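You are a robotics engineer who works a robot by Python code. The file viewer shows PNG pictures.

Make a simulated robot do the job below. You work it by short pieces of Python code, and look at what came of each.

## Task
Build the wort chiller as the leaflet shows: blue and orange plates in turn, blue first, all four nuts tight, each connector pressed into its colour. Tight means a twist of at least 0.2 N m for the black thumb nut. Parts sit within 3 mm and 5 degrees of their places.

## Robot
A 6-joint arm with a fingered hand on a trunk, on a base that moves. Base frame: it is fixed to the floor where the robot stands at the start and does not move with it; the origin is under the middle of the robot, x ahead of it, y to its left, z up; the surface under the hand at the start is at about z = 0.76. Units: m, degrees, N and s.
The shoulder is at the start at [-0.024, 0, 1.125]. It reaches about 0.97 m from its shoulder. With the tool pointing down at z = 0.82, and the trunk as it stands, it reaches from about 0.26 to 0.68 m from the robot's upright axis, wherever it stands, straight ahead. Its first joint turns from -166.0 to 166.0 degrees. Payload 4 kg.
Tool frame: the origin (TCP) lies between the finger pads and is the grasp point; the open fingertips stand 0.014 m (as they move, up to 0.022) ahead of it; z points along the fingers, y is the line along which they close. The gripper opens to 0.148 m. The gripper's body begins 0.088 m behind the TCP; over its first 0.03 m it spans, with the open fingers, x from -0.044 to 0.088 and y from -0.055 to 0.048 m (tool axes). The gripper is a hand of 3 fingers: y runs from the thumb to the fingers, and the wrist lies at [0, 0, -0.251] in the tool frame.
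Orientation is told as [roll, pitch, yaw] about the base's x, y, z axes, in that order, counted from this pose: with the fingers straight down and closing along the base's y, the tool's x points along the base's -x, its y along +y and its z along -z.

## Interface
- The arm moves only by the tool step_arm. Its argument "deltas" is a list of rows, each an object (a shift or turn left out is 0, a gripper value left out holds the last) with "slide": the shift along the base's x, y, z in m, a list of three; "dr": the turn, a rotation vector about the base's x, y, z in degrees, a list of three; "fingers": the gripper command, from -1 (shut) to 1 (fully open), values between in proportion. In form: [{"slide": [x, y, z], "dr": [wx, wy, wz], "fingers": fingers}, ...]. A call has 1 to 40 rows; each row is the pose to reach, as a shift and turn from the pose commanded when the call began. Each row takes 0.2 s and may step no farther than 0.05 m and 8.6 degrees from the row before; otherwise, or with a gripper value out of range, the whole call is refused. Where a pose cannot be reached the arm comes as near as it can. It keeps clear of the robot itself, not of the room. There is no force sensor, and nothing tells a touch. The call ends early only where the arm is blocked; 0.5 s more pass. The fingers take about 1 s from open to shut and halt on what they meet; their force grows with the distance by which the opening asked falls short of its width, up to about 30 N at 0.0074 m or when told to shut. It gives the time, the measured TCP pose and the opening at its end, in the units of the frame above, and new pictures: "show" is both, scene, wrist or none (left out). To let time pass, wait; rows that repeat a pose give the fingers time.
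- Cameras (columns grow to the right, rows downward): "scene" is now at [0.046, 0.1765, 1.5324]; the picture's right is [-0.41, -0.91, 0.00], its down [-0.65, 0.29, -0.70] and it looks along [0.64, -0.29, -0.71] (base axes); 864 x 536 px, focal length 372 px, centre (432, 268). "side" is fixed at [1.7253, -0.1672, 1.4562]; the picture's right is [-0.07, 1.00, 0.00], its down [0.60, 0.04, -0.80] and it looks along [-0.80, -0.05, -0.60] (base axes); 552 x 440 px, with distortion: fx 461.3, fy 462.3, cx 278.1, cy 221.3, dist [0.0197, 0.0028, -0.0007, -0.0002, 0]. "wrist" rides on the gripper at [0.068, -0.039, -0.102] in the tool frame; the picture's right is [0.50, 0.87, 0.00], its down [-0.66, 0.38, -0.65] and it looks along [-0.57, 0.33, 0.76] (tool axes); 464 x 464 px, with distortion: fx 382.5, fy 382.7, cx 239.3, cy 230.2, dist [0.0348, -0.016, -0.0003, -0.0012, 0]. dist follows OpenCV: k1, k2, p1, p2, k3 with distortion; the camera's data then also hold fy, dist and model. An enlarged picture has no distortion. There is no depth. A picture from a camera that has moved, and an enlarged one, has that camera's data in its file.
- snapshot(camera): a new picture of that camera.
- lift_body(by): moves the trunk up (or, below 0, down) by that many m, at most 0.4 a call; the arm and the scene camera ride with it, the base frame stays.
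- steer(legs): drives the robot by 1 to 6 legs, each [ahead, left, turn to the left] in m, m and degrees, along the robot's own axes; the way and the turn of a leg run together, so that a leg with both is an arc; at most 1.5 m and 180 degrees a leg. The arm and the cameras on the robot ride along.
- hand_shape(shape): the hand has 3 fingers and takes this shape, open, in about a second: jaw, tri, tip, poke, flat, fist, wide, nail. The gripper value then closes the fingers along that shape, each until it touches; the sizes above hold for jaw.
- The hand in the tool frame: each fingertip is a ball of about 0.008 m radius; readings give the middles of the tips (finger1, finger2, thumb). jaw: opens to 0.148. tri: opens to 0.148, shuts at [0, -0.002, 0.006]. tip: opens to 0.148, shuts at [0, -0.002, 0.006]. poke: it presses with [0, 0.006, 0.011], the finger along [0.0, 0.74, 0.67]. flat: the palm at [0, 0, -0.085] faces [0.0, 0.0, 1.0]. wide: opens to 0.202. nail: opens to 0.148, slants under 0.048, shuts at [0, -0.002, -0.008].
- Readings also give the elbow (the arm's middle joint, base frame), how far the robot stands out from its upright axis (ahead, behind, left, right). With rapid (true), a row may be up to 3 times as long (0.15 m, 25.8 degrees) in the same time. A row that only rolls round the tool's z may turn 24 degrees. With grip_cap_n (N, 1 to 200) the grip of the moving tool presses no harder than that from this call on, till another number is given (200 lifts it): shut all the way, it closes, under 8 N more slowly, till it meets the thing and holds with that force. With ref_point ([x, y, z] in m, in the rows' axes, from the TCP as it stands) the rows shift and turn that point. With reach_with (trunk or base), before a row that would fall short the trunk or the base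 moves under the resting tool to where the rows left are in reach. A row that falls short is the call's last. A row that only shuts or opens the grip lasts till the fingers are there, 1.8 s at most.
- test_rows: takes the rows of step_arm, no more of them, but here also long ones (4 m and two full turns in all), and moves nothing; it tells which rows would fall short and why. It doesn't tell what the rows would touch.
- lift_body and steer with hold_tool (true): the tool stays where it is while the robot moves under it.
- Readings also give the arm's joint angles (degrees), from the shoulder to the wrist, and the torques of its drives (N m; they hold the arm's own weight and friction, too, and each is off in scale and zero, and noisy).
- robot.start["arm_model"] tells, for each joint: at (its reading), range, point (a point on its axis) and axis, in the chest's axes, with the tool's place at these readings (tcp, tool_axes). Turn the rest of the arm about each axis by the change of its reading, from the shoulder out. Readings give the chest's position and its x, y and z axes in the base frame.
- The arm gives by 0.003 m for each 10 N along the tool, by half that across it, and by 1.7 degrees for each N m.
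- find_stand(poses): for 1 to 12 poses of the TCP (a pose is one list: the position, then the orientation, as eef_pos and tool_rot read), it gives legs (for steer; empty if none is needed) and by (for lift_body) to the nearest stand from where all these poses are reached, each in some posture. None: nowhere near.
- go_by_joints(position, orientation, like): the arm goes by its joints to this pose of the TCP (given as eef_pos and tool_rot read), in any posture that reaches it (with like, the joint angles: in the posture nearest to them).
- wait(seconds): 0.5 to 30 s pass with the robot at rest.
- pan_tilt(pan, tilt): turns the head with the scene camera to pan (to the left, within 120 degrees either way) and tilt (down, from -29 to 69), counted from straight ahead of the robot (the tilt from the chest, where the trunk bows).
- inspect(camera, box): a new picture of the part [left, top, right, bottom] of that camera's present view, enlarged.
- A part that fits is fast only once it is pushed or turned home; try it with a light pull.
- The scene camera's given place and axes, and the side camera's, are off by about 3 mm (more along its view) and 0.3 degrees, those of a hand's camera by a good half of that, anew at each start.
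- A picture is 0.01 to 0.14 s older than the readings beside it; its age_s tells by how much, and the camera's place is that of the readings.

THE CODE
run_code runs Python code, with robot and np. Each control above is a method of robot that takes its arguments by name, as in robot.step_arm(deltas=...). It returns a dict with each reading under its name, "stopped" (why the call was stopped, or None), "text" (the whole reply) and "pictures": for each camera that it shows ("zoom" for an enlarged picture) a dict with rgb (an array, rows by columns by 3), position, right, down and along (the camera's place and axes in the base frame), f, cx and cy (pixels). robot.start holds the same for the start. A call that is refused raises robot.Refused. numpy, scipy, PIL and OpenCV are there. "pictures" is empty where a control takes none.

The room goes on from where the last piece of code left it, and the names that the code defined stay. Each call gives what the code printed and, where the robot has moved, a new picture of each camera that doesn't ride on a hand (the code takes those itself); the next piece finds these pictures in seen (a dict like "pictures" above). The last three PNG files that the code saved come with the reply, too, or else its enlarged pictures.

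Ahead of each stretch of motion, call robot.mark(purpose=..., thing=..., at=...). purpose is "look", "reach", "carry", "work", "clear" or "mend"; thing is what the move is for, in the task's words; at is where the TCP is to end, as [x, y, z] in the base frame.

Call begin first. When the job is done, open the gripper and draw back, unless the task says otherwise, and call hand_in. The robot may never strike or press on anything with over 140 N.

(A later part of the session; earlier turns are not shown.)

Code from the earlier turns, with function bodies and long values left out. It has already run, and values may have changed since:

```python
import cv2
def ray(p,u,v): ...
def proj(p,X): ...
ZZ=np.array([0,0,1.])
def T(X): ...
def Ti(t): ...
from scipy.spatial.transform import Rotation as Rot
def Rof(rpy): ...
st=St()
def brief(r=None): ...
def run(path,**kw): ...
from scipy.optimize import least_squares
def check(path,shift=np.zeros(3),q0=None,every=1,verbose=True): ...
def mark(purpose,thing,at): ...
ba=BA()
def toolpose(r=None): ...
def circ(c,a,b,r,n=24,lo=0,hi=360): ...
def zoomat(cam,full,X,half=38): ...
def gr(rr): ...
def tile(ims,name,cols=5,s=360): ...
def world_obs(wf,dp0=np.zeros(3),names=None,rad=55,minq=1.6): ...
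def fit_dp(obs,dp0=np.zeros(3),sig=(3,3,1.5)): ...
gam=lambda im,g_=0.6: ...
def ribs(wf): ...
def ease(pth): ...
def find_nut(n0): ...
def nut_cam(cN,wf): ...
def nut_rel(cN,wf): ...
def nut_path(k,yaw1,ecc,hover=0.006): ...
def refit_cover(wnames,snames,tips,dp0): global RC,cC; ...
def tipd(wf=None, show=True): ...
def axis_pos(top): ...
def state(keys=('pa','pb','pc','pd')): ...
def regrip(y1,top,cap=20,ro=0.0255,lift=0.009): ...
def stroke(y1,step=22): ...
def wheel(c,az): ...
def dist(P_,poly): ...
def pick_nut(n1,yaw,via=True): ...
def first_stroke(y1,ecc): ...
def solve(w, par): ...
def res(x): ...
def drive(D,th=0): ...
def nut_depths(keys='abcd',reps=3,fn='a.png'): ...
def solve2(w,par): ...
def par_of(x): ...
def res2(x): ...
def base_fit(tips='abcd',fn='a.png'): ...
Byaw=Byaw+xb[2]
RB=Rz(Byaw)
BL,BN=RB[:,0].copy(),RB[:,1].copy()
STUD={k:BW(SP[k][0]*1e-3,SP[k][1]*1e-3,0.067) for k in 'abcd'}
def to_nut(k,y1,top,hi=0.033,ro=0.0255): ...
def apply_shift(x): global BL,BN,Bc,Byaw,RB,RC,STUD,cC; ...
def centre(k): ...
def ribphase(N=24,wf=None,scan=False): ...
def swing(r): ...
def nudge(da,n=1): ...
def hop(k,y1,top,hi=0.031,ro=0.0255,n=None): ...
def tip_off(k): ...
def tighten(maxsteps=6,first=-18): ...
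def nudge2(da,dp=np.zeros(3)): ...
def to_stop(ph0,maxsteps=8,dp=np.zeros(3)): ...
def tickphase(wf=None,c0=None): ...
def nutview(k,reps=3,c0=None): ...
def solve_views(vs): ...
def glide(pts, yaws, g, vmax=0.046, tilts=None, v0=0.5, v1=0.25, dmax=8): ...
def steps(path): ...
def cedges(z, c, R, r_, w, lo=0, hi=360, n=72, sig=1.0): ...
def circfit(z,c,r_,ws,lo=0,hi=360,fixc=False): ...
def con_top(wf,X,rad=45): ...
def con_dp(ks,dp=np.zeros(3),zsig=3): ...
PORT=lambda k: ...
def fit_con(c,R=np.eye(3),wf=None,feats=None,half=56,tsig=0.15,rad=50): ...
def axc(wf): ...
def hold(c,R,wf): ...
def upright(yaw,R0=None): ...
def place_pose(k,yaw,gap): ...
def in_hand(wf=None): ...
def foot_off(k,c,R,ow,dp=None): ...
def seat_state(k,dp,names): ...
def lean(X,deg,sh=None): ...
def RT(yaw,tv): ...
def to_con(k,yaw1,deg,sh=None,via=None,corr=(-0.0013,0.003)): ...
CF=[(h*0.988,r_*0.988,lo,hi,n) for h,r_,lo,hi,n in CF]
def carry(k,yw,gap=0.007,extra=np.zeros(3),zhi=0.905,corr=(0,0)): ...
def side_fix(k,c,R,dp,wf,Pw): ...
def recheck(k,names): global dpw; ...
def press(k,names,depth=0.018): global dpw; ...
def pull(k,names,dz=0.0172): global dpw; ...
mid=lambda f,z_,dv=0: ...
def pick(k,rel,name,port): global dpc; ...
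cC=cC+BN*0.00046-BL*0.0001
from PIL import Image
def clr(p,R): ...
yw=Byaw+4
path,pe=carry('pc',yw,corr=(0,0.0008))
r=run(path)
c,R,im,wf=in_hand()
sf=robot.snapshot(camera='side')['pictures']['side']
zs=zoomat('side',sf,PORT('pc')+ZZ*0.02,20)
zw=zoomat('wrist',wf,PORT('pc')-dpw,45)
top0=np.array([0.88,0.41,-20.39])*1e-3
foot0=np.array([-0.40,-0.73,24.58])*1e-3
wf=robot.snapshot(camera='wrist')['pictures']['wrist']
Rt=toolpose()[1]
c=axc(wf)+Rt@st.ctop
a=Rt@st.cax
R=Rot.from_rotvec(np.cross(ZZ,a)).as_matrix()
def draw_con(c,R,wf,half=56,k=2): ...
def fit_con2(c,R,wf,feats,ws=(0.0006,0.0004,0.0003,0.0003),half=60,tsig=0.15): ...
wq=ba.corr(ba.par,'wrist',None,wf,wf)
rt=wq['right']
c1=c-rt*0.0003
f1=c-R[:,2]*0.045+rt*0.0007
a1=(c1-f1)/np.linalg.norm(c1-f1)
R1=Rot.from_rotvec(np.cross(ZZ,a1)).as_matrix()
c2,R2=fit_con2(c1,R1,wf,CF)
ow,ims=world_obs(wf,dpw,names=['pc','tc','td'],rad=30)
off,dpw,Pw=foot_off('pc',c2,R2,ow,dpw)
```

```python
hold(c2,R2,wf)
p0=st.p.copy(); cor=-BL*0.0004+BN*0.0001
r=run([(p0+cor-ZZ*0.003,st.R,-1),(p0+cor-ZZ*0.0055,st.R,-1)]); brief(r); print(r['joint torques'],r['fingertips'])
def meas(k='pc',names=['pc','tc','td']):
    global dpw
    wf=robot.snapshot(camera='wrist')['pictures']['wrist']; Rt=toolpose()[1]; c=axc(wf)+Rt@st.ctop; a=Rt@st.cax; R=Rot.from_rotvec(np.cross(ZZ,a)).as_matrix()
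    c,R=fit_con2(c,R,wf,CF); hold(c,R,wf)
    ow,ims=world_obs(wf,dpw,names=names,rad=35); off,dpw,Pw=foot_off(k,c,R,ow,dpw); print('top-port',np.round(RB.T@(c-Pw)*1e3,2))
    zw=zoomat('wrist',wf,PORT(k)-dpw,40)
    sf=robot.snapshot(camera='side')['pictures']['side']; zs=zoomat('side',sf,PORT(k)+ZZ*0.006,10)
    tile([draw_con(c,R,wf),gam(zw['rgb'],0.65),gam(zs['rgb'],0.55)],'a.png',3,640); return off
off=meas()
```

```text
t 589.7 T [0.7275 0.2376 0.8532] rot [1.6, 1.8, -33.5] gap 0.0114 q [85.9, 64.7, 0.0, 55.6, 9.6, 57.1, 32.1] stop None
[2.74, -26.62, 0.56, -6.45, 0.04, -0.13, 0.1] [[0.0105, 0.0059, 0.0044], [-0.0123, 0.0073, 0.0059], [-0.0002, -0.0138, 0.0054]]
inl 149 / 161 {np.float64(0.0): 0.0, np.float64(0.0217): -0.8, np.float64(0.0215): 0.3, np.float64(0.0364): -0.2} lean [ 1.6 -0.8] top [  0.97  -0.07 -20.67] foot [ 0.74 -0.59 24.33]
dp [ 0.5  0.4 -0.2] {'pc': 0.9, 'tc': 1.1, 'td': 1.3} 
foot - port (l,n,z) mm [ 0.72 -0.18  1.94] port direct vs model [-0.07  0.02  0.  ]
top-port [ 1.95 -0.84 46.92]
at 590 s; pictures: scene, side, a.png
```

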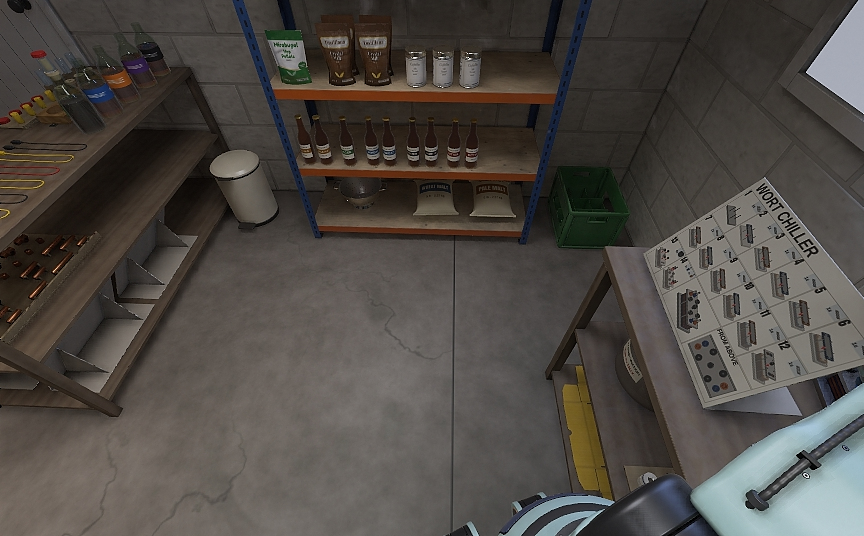

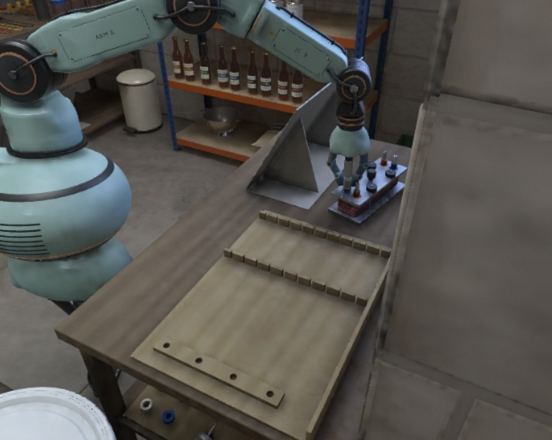

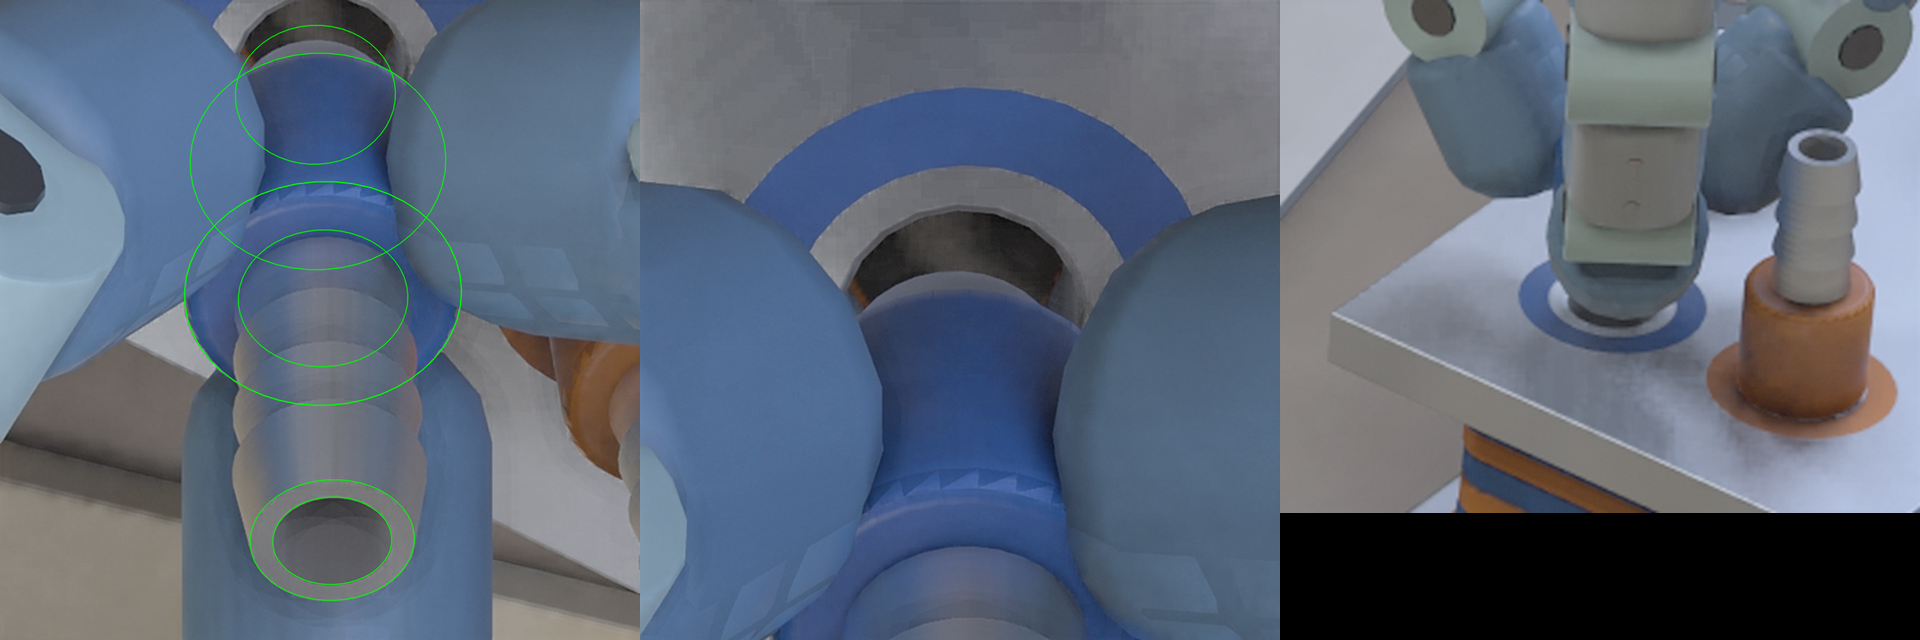

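```python
p0=st.p.copy(); cor=-BL*0.0007+BN*0.0001
r=run([(p0+cor-ZZ*0.002,st.R,-1),(p0+cor-ZZ*0.0065,st.R,-1)]); brief(r); print(r['joint torques'],r['fingertips'],T(st.p))
off=meas()
```

```text
t 590.6 T [0.7269 0.2375 0.8483] rot [1.8, 1.8, -33.5] gap 0.0119 q [85.8, 65.1, 0.0, 55.4, 9.6, 56.7, 32.1] stop None
[2.72, -23.98, 0.24, -4.41, 0.01, -0.09, 0.13] [[0.0105, 0.0059, 0.0044], [-0.0108, 0.0075, 0.0065], [-0.0002, -0.0138, 0.0054]] [0.7248 0.2385 0.8434]
inl 140 / 153 {np.float64(0.0): 0.1, np.float64(0.0217): -1.4, np.float64(0.0215): -2.7, np.float64(0.0364): 0.0} lean [ 2.5 -0.9] top [  0.44   0.11 -20.99] foot [ 0.93 -0.5  24.  ]
dp [ 0.1 -0.2 -0.7] {'pc': 1.5, 'tc': 1.2, 'td': 0.8} 
foot - port (l,n,z) mm [ 0.09  0.03 -1.95] port direct vs model [ 0.06  0.13 -0.  ]
top-port [ 2.04 -0.64 43.  ]
at 591 s; pictures: scene, side, a.png
```

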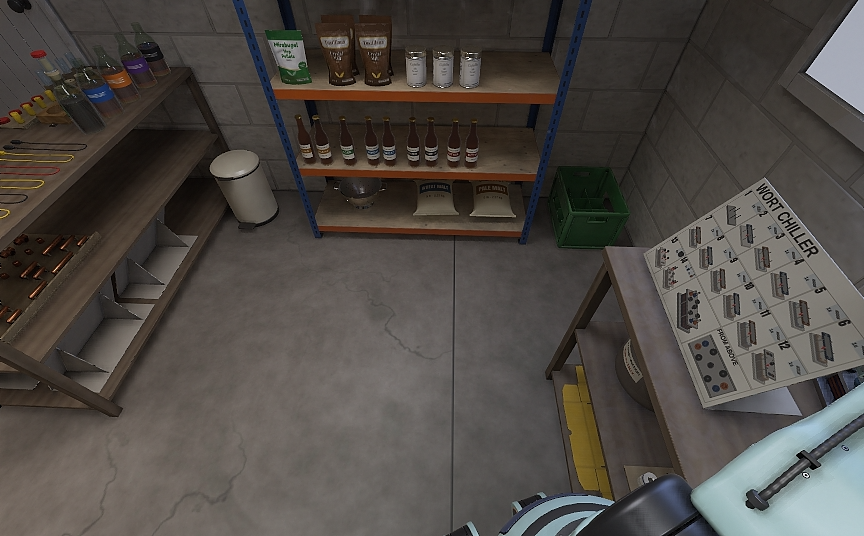

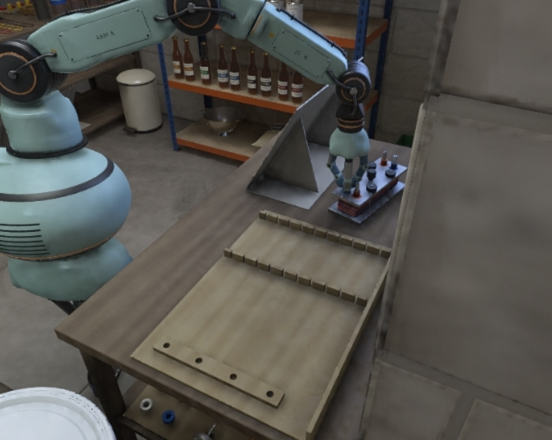

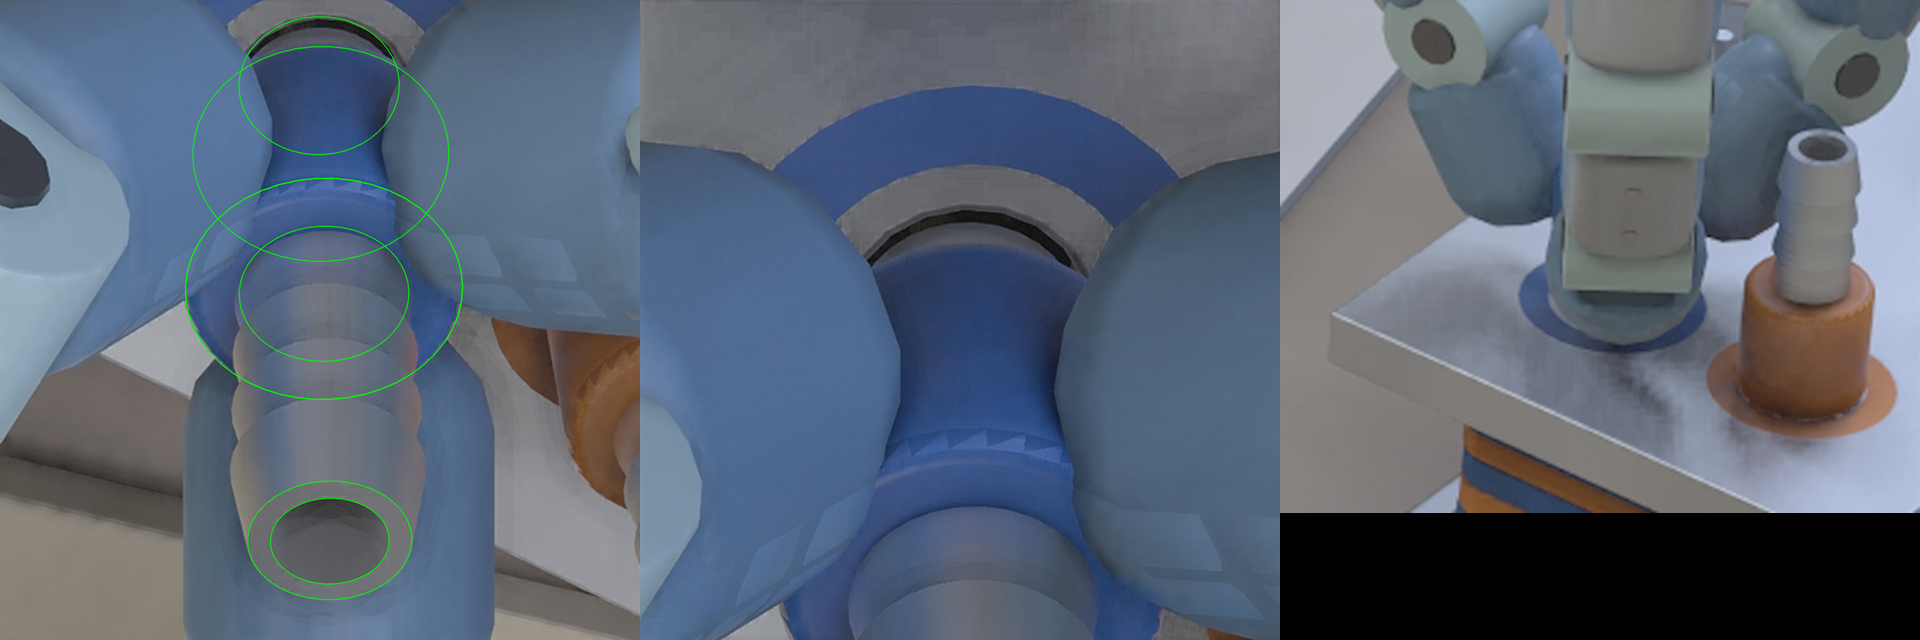

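```python
mark('work','blue connector',st.p-ZZ*0.002)
p2=st.p.copy(); depth=0.0172
r=run([(p2-ZZ*depth*f,st.R,-1) for f in (0.12,0.33,0.56,0.8,1.0)],grip_cap_n=22); brief(r); print(r['joint torques'],swing(r),r['fingertips'],T(st.p))
off=meas(names=['tc','td'])
```

```text
t 591.9 T [0.7266 0.2368 0.8413] rot [1.9, 2.2, -33.4] gap 0.0123 q [85.7, 66.2, 0.0, 54.8, 9.7, 56.1, 32.0] stop None
[1.6, -10.74, 0.45, 0.82, -0.38, -0.12, 0.06] (array([-4., -8.,  0.]), array([11. , 12.6, 13.1])) [[0.0099, 0.0048, 0.0049], [-0.01, 0.0077, 0.004], [0.0001, -0.0131, 0.0048]] [0.7248 0.2385 0.8262]
inl 69 / 119 {np.float64(0.0): 0.1, np.float64(0.0217): -1.6, np.float64(0.0215): -1.5, np.float64(0.0364): 0.4} lean [ 2.  -2.5] top [  1.42  -0.72 -22.73] foot [ 1.1  -0.12 22.26]
dp [ 0.8  0.6 -0.1] {'tc': 0.7, 'td': 0.8} 
foot - port (l,n,z) mm [-0.61  0.82 -7.75] port direct vs model [-0. -0. -0.]
top-port [ 0.93 -1.18 37.18]
at 592 s; pictures: scene, side, a.png
```

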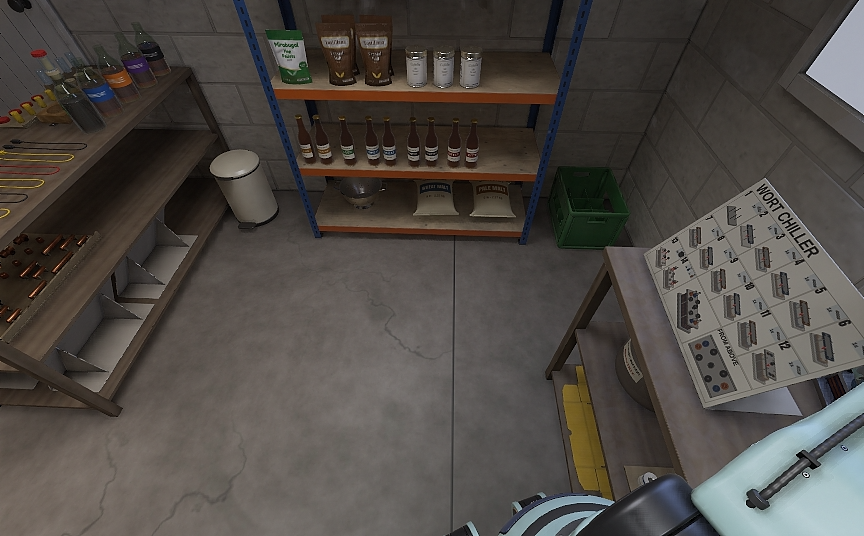

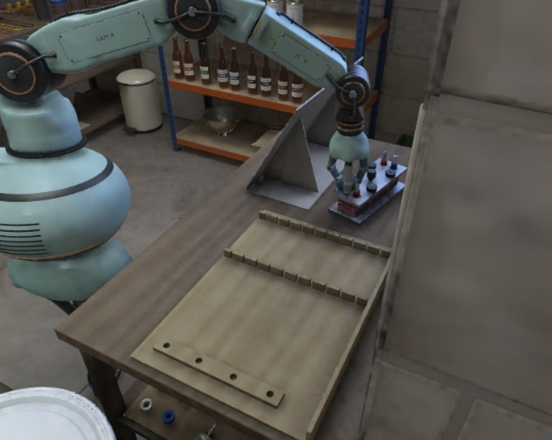

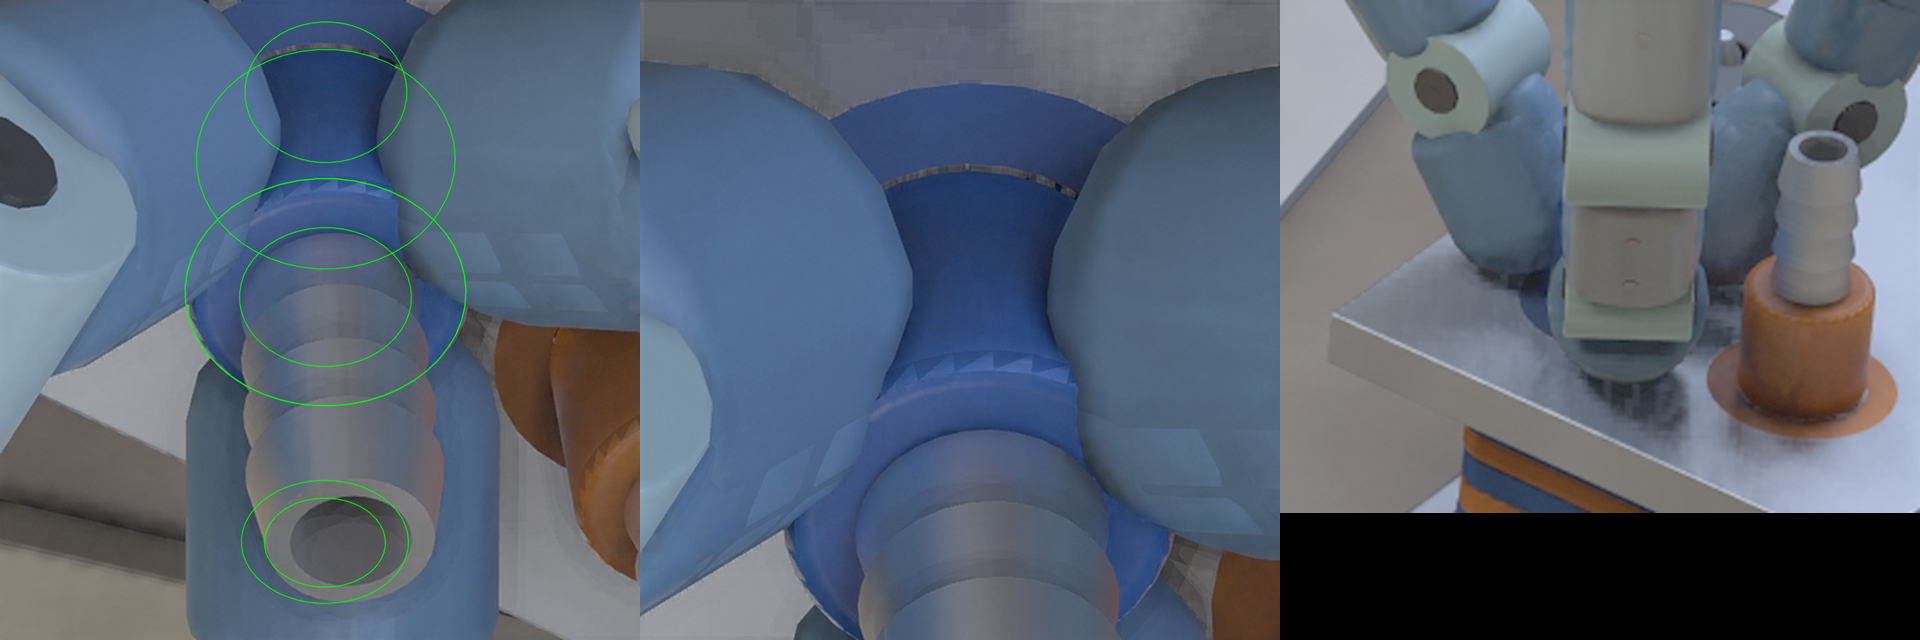

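```python
ims=pull('pc',['tc','td'],dz=0.0168)
wf=robot.snapshot(camera='wrist')['pictures']['wrist']; zw=zoomat('wrist',wf,PORT('pc')-dpw,40)
tile([ims[0],ims[1],gam(zw['rgb'],0.6)],'a.png',3,640); print(st.r['fingertips'])
```

```text
t 592.7 T [0.7274 0.2373 0.8433] rot [1.6, 1.8, -33.5] gap 0.0115 q [85.8, 65.6, 0.0, 55.3, 9.7, 56.5, 32.0] stop None
[5.12, -31.02, 0.58, -7.56, -0.39, 0.11, 0.02] [0.7248 0.2385 0.843 ]
connector: inliers 153 / 162 lean (l,n) deg [ 1.9 -1.2] top in tool [  1.43  -0.22 -21.27] foot in tool [ 1.48 -0.41 23.73]
dp [-0.1  0.6 -0.3] {'tc': 0.6, 'td': 0.8} 
body bottom - port [-0.11  0.   -0.31] top [ 1.18 -0.82 37.66]
[[0.0119, 0.0056, 0.0052], [-0.0113, 0.0074, 0.0044], [0.0003, -0.0133, 0.0054]]
at 593 s; pictures: scene, side, a.png
```

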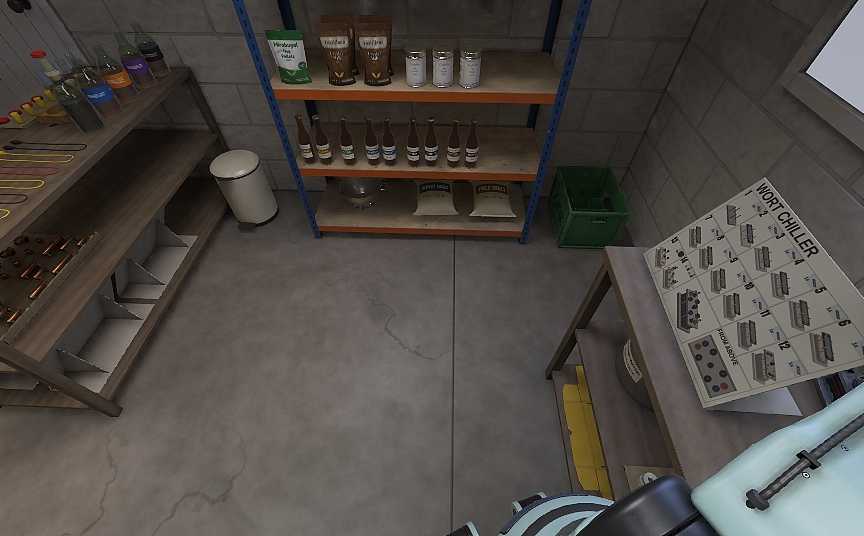

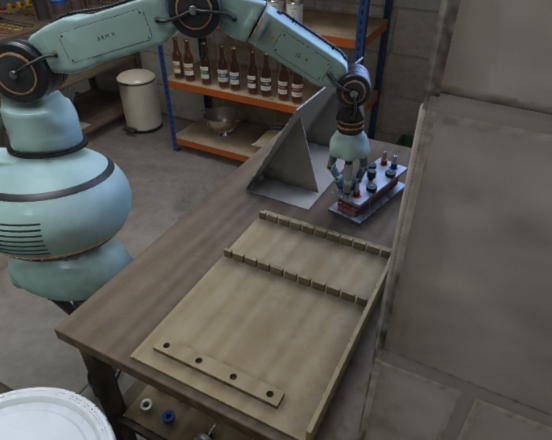

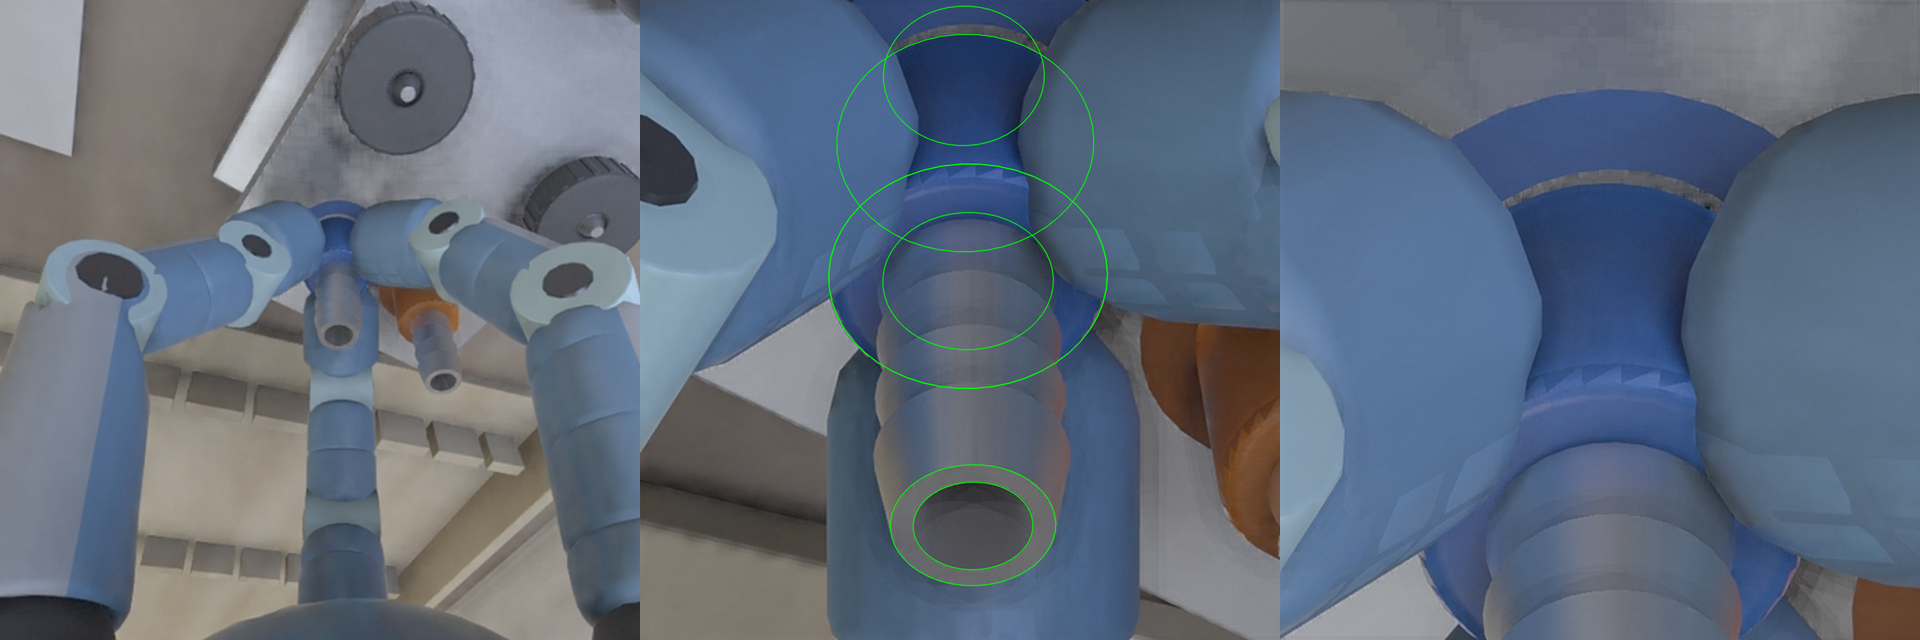

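```python
s0=st.p.copy(); g_=gr(0.0195)
mark('clear','blue connector',s0+ZZ*0.012)
r=run([(s0-ZZ*0.001,st.R,g_),(s0+ZZ*0.012,st.R,g_)]); brief(r); print(r['joint torques'],r['fingertips'])
wf=robot.snapshot(camera='wrist')['pictures']['wrist']
ow,ims=world_obs(wf,dpw,names=['pc','tc','td'],rad=35); dpw,res=fit_dp(ow,dpw,sig=(3,3,1.5)); print(res)
c,R,im,_=fit_con(PORT('pc')-dpw+ZZ*0.037,wf=wf); print('top-port',np.round(RB.T@(c+dpw-PORT('pc'))*1e3,2))
zw=zoomat('wrist',wf,PORT('pc')-dpw,40)
tile([gam(wf['rgb']),im,gam(zw['rgb'],0.6)],'a.png',3,640)
```

```text
t 593.6 T [0.7273 0.2381 0.8585] rot [1.7, 1.9, -33.5] gap 0.0207 q [85.9, 64.3, 0.0, 55.5, 9.5, 57.5, 32.1] stop None
[2.73, -26.32, 0.59, -6.74, 0.03, 0.0, 0.09] [[0.0156, 0.0087, 0.0049], [-0.0154, 0.0086, 0.0061], [-0.0002, -0.0177, 0.0052]]
{'pc': 0.6, 'tc': 1.8, 'td': 1.7}
connector: inliers 149 / 157 lean (l,n) deg [ 2.  -0.9] top in tool [ 0.73 -0.96 -6.77] foot in tool [ 0.77 -1.51 38.23]
top-port [ 1.18 -0.86 37.86]
at 594 s; pictures: scene, side, a.png
```

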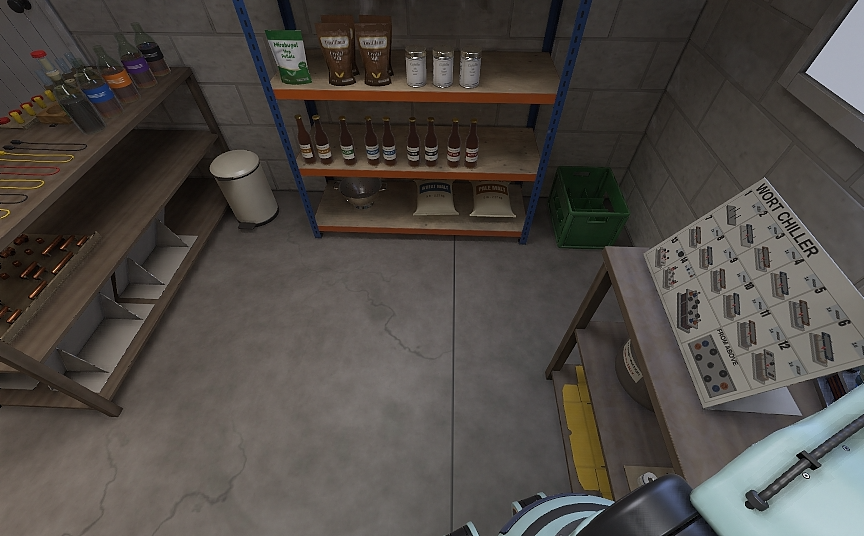

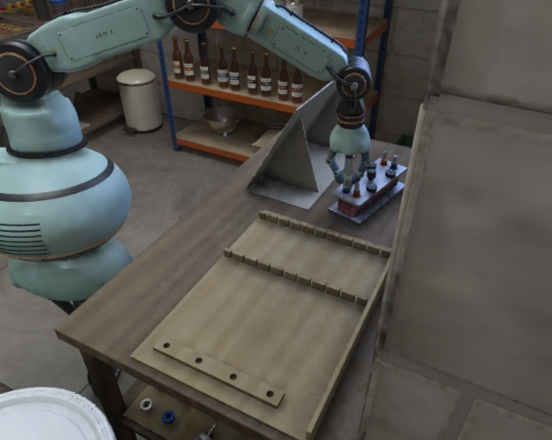

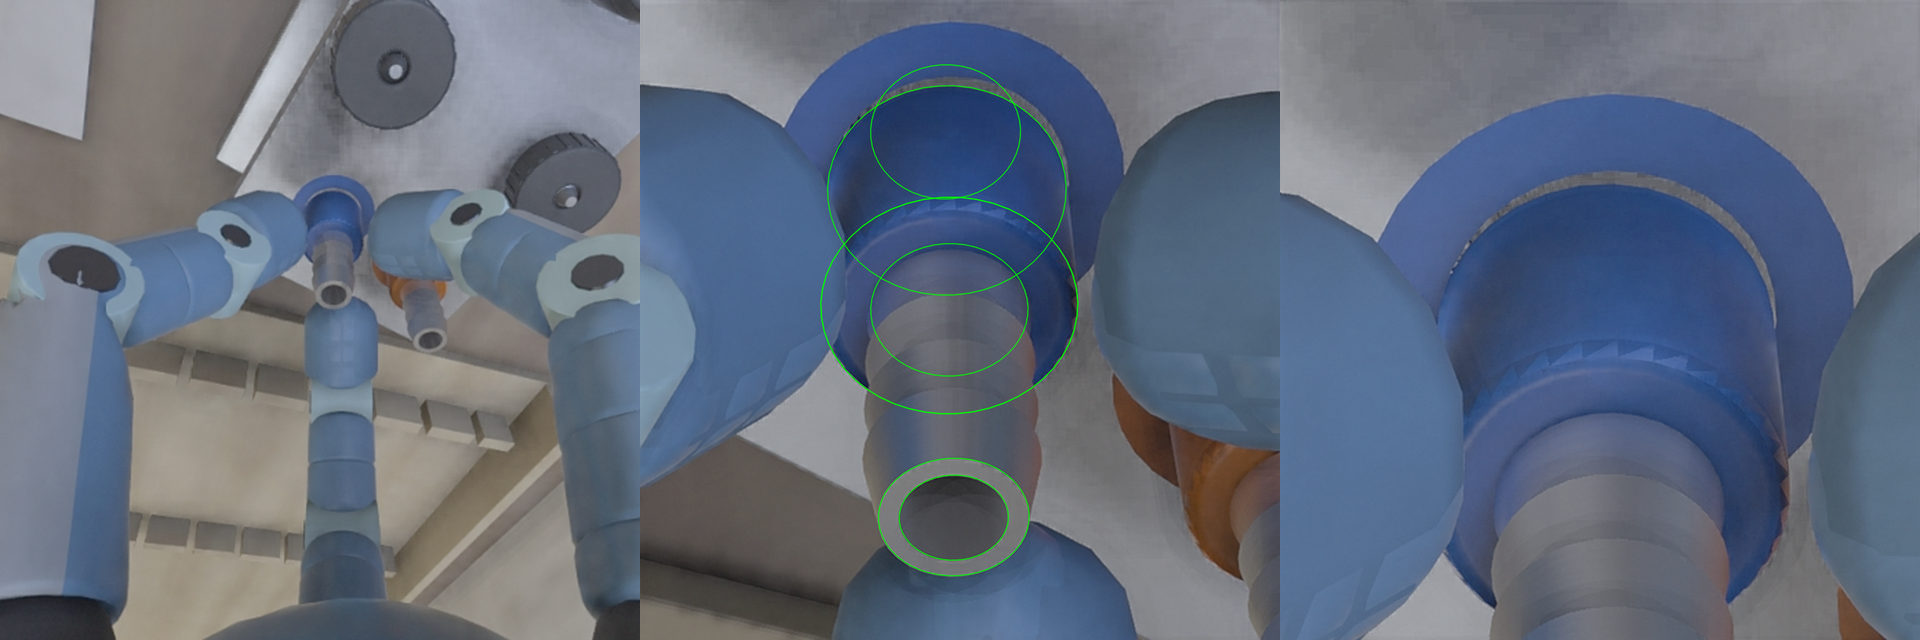

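```python
sf=robot.snapshot(camera='side')['pictures']['side']
ims=[gam(zoomat('side',sf,PORT(k)+ZZ*0.016,11)['rgb'],0.55) for k in ['pa','pb','pc','pd']]
tile(ims,'a.png',2,900)
c4,R4,im4,_=fit_con(PORT('pd')-dpw+ZZ*0.037,wf=wf); print('pd top-port',np.round(RB.T@(c4+dpw-PORT('pd'))*1e3,2))
tile([im4],'b.png',1,800)
```

```text
connector: inliers 144 / 157 lean (l,n) deg [ 1.2 -0.3] top in tool [-0.13 28.61 -6.16] foot in tool [-0.73 27.55 38.83]
pd top-port [ 0.17 -1.29 38.12]
at 594 s; pictures: a.png, b.png
```

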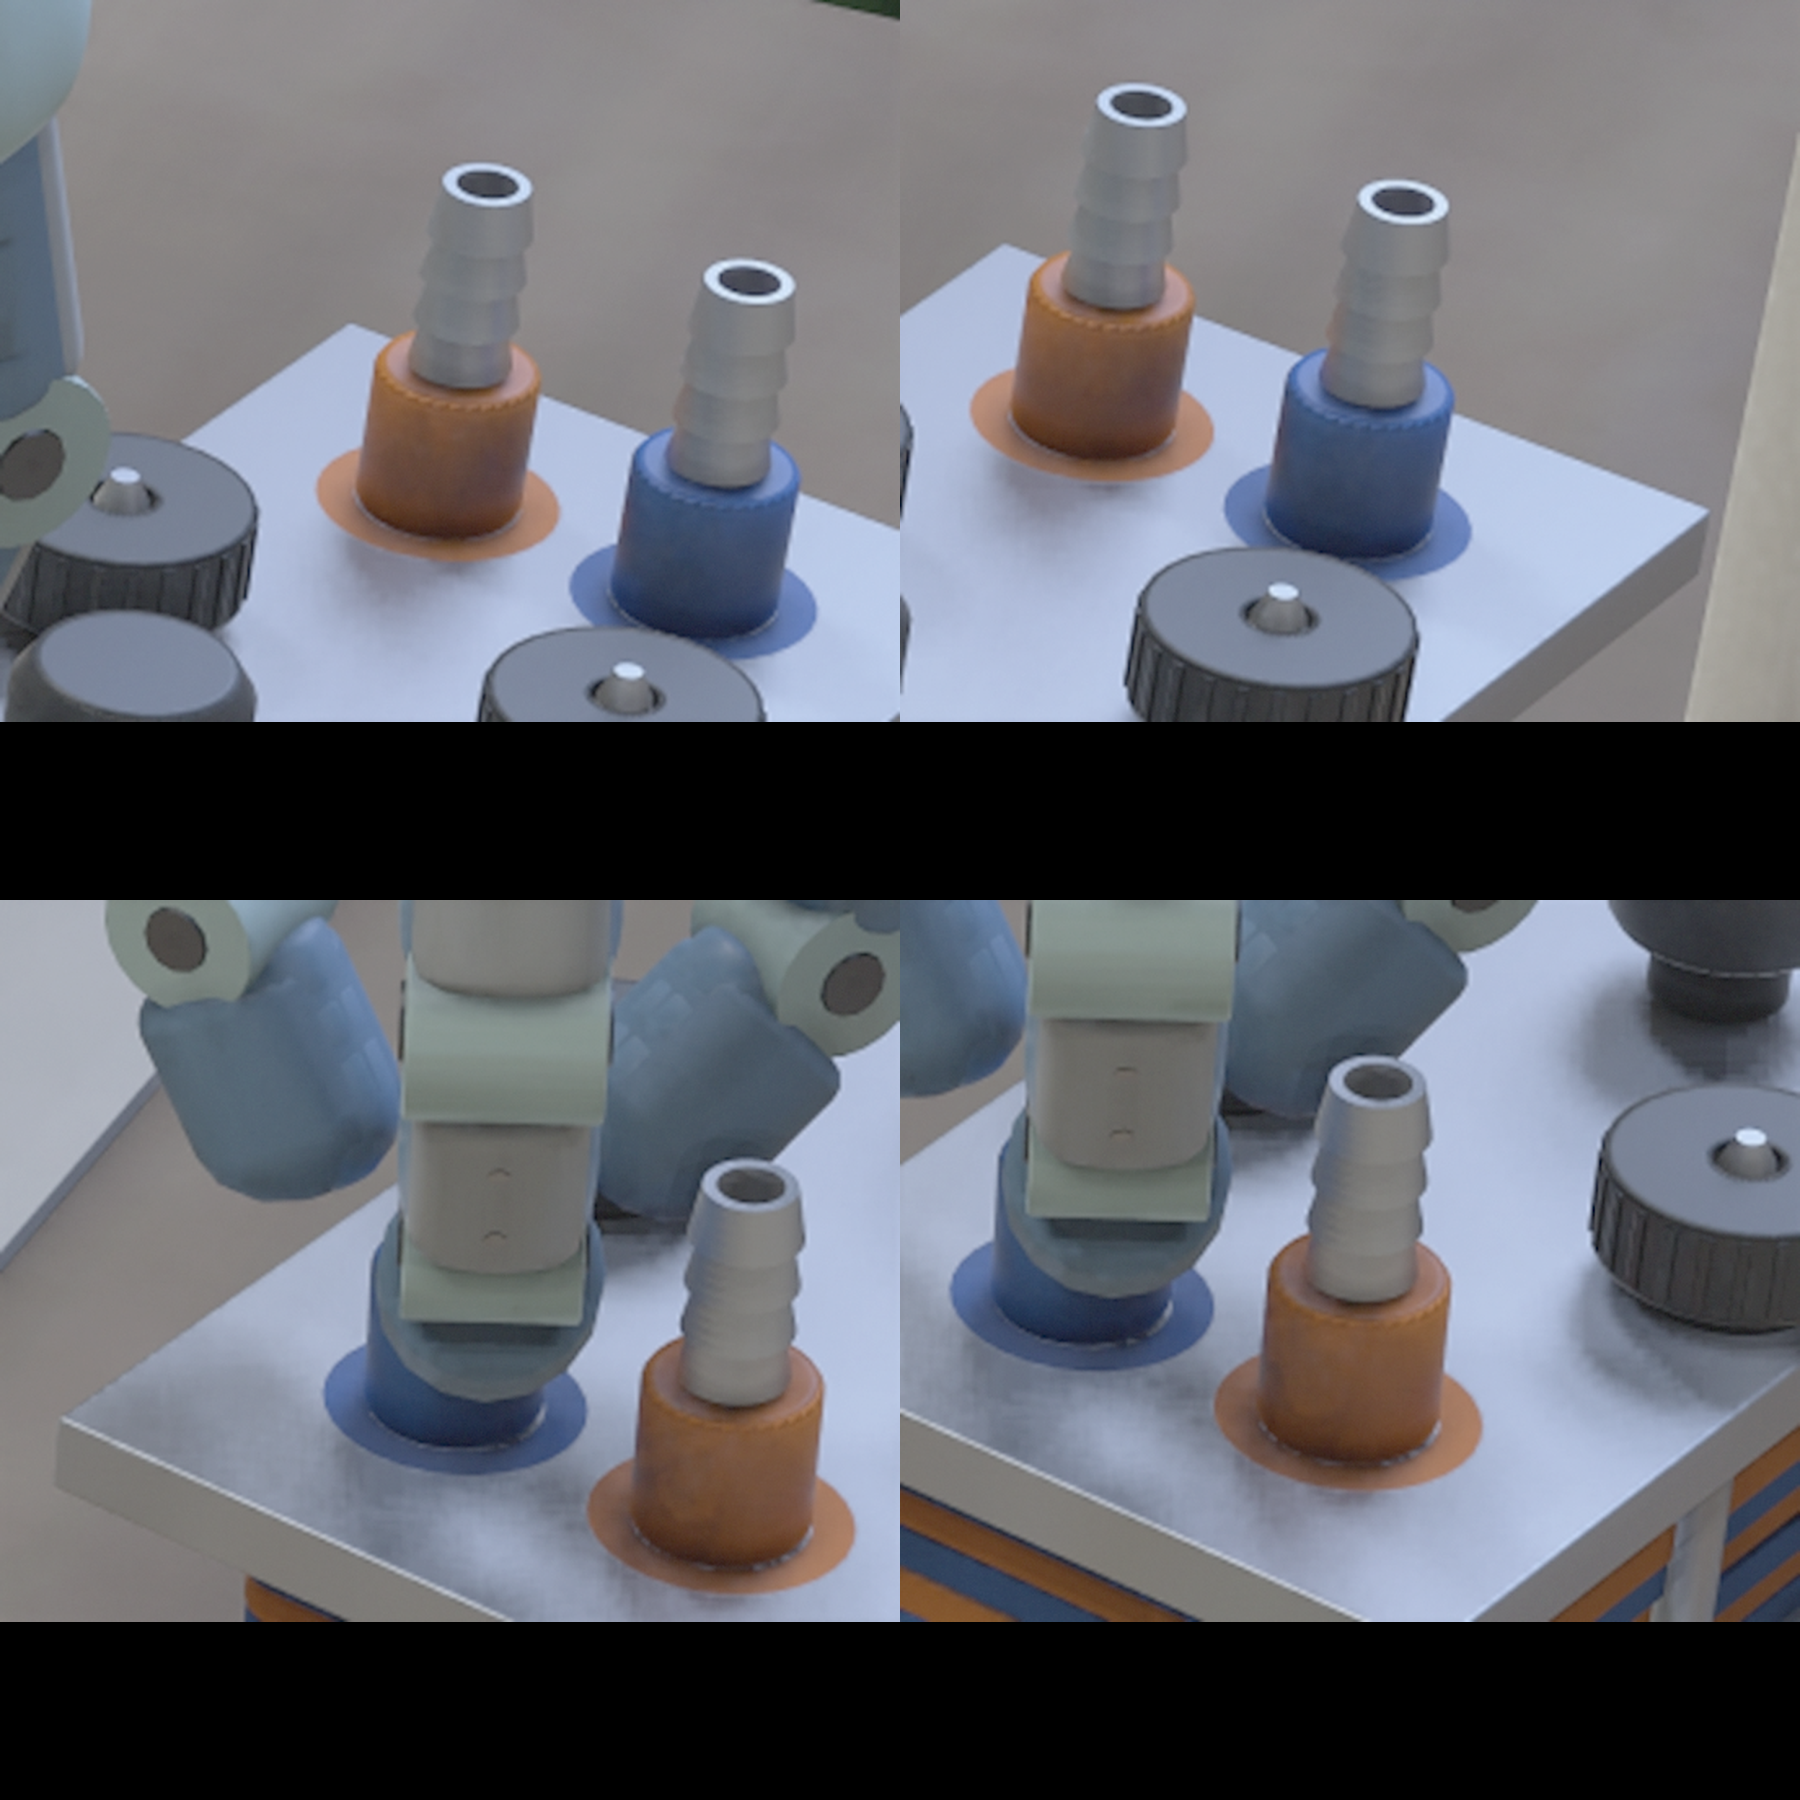

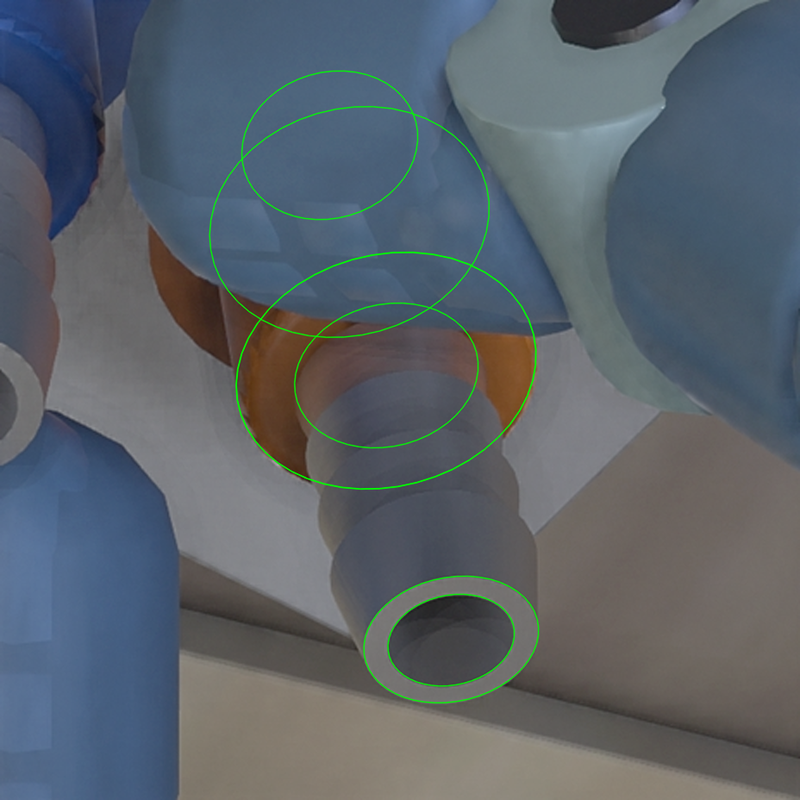

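```python
s0=st.p.copy(); a=T(s0); y0=st.yaw; tv0=Rot.from_matrix(st.R@Rof([0,0,y0]).T).as_rotvec()
pts=[s0,s0+ZZ*0.035,Ti([a[0]+0.03,a[1]-0.004,0.935]),Ti([0.86,0.19,0.975]),Ti([0.95,0.12,0.99])]
path=glide(pts,[y0,y0,y0,y0-8,y0-15],st.g,tilts=[tv0,tv0,tv0*0.8,tv0*0.3,tv0*0])
g0=st.g; path=[(p,R,float(np.interp(p[2],[0.91,0.975],[g0,1.0]))) for p,R,g in path]
print(steps(path),[round(x[2],2) for x in path]); q=check(path)
```

```text
(np.float64(0.0467), np.float64(2.9)) [-0.69, -0.47, 0.21, 0.64, 0.94, 1.0, 1.0, 1.0, 1.0]
0 [0.7248 0.2385 0.8776] [86. 63. 54.  9. 60. 32.] err 0.0000 forearm 0.085 hand 0.072
1 [0.738  0.2371 0.9186] [87. 59. 56.  9. 63. 31.] err 0.0000 forearm 0.118 hand 0.063
2 [0.7698 0.2305 0.9446] [90. 54. 62.  9. 63. 30.] err 0.0000 forearm 0.141 hand 0.061
3 [0.8088 0.2158 0.961 ] [93. 49. 71.  9. 60. 30.] err 0.0000 forearm 0.154 hand 0.052
4 [0.8495 0.196  0.9725] [96. 44. 79.  9. 58. 29.] err 0.0000 forearm 0.169 hand 0.050
5 [0.8853 0.1736 0.9806] [99. 39. 87.  9. 55. 28.] err 0.0000 forearm 0.185 hand 0.055
6 [0.92   0.1472 0.987 ] [102.  34.  95.  10.  53.  27.] err 0.0000 forearm 0.205 hand 0.073
7 [0.9418 0.1279 0.9895] [104.  32. 100.  10.  51.  27.] err 0.0000 forearm 0.219 hand 0.090
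8 [0.95 0.12 0.99] [105.  31. 102.  10.  50.  27.] err 0.0000 forearm 0.224 hand 0.097
at 594 s; pictures: none, as the robot has not moved
```

```python
pts=[s0,s0+ZZ*0.035,Ti([a[0]+0.03,a[1],0.935]),Ti([0.86,0.21,0.975]),Ti([0.95,0.15,0.99])]
path=glide(pts,[y0,y0,y0,y0-8,y0-15],st.g,tilts=[tv0,tv0,tv0*0.8,tv0*0.3,tv0*0])
path=[(p,R,float(np.interp(p[2],[0.91,0.975],[g0,1.0]))) for p,R,g in path]
print(steps(path)); check(path,every=2)
mark('clear','blue connector',path[-1][0]); r=run(path); st.yaw=y0-15; brief(r)
sf=robot.snapshot(camera='side')['pictures']['side']
z1=zoomat('side',sf,cC-ZZ*0.01,42); Image.fromarray(gam(z1['rgb'],0.65)).resize((1380,1100),Image.BICUBIC).save('a.png')
ims=[gam(zoomat('side',sf,X,18)['rgb'],0.6) for X in [(PORT('pa')+PORT('pb'))/2+ZZ*0.008,(PORT('pc')+PORT('pd'))/2+ZZ*0.008,(PORT('pc')+PORT('pd'))/2-ZZ*0.035+BL*0.015,STUD['d']-ZZ*0.05-BL*0.03]]
tile(ims,'b.png',2,900)
wf=robot.snapshot(camera='wrist')['pictures']['wrist']; Image.fromarray(gam(wf['rgb'])).resize((928,928)).save('c.png')
```

```text
(np.float64(0.0451), np.float64(3.0))
0 [0.7248 0.2385 0.8769] [86. 63. 54.  9. 60. 32.] err 0.0000 forearm 0.084 hand 0.072
2 [0.7674 0.2371 0.9433] [90. 55. 59.  9. 64. 30.] err 0.0000 forearm 0.141 hand 0.067
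4 [0.8476 0.2152 0.972 ] [96. 47. 74.  9. 60. 29.] err 0.0000 forearm 0.175 hand 0.065
6 [0.9193 0.1748 0.9869] [102.  38.  88.   9.  56.  28.] err 0.0000 forearm 0.209 hand 0.082
8 [0.95 0.15 0.99] [105.  34.  95.   9.  53.  27.] err 0.0000 forearm 0.226 hand 0.100
t 595.9 T [0.9524 0.1483 0.9929] rot [0.2, 0.2, -48.4] gap 0.1474 q [105.3, 33.7, 0.0, 95.6, 9.2, 52.8, 26.6] stop None
at 596 s; pictures: scene, side, a.png, b.png, c.png
```

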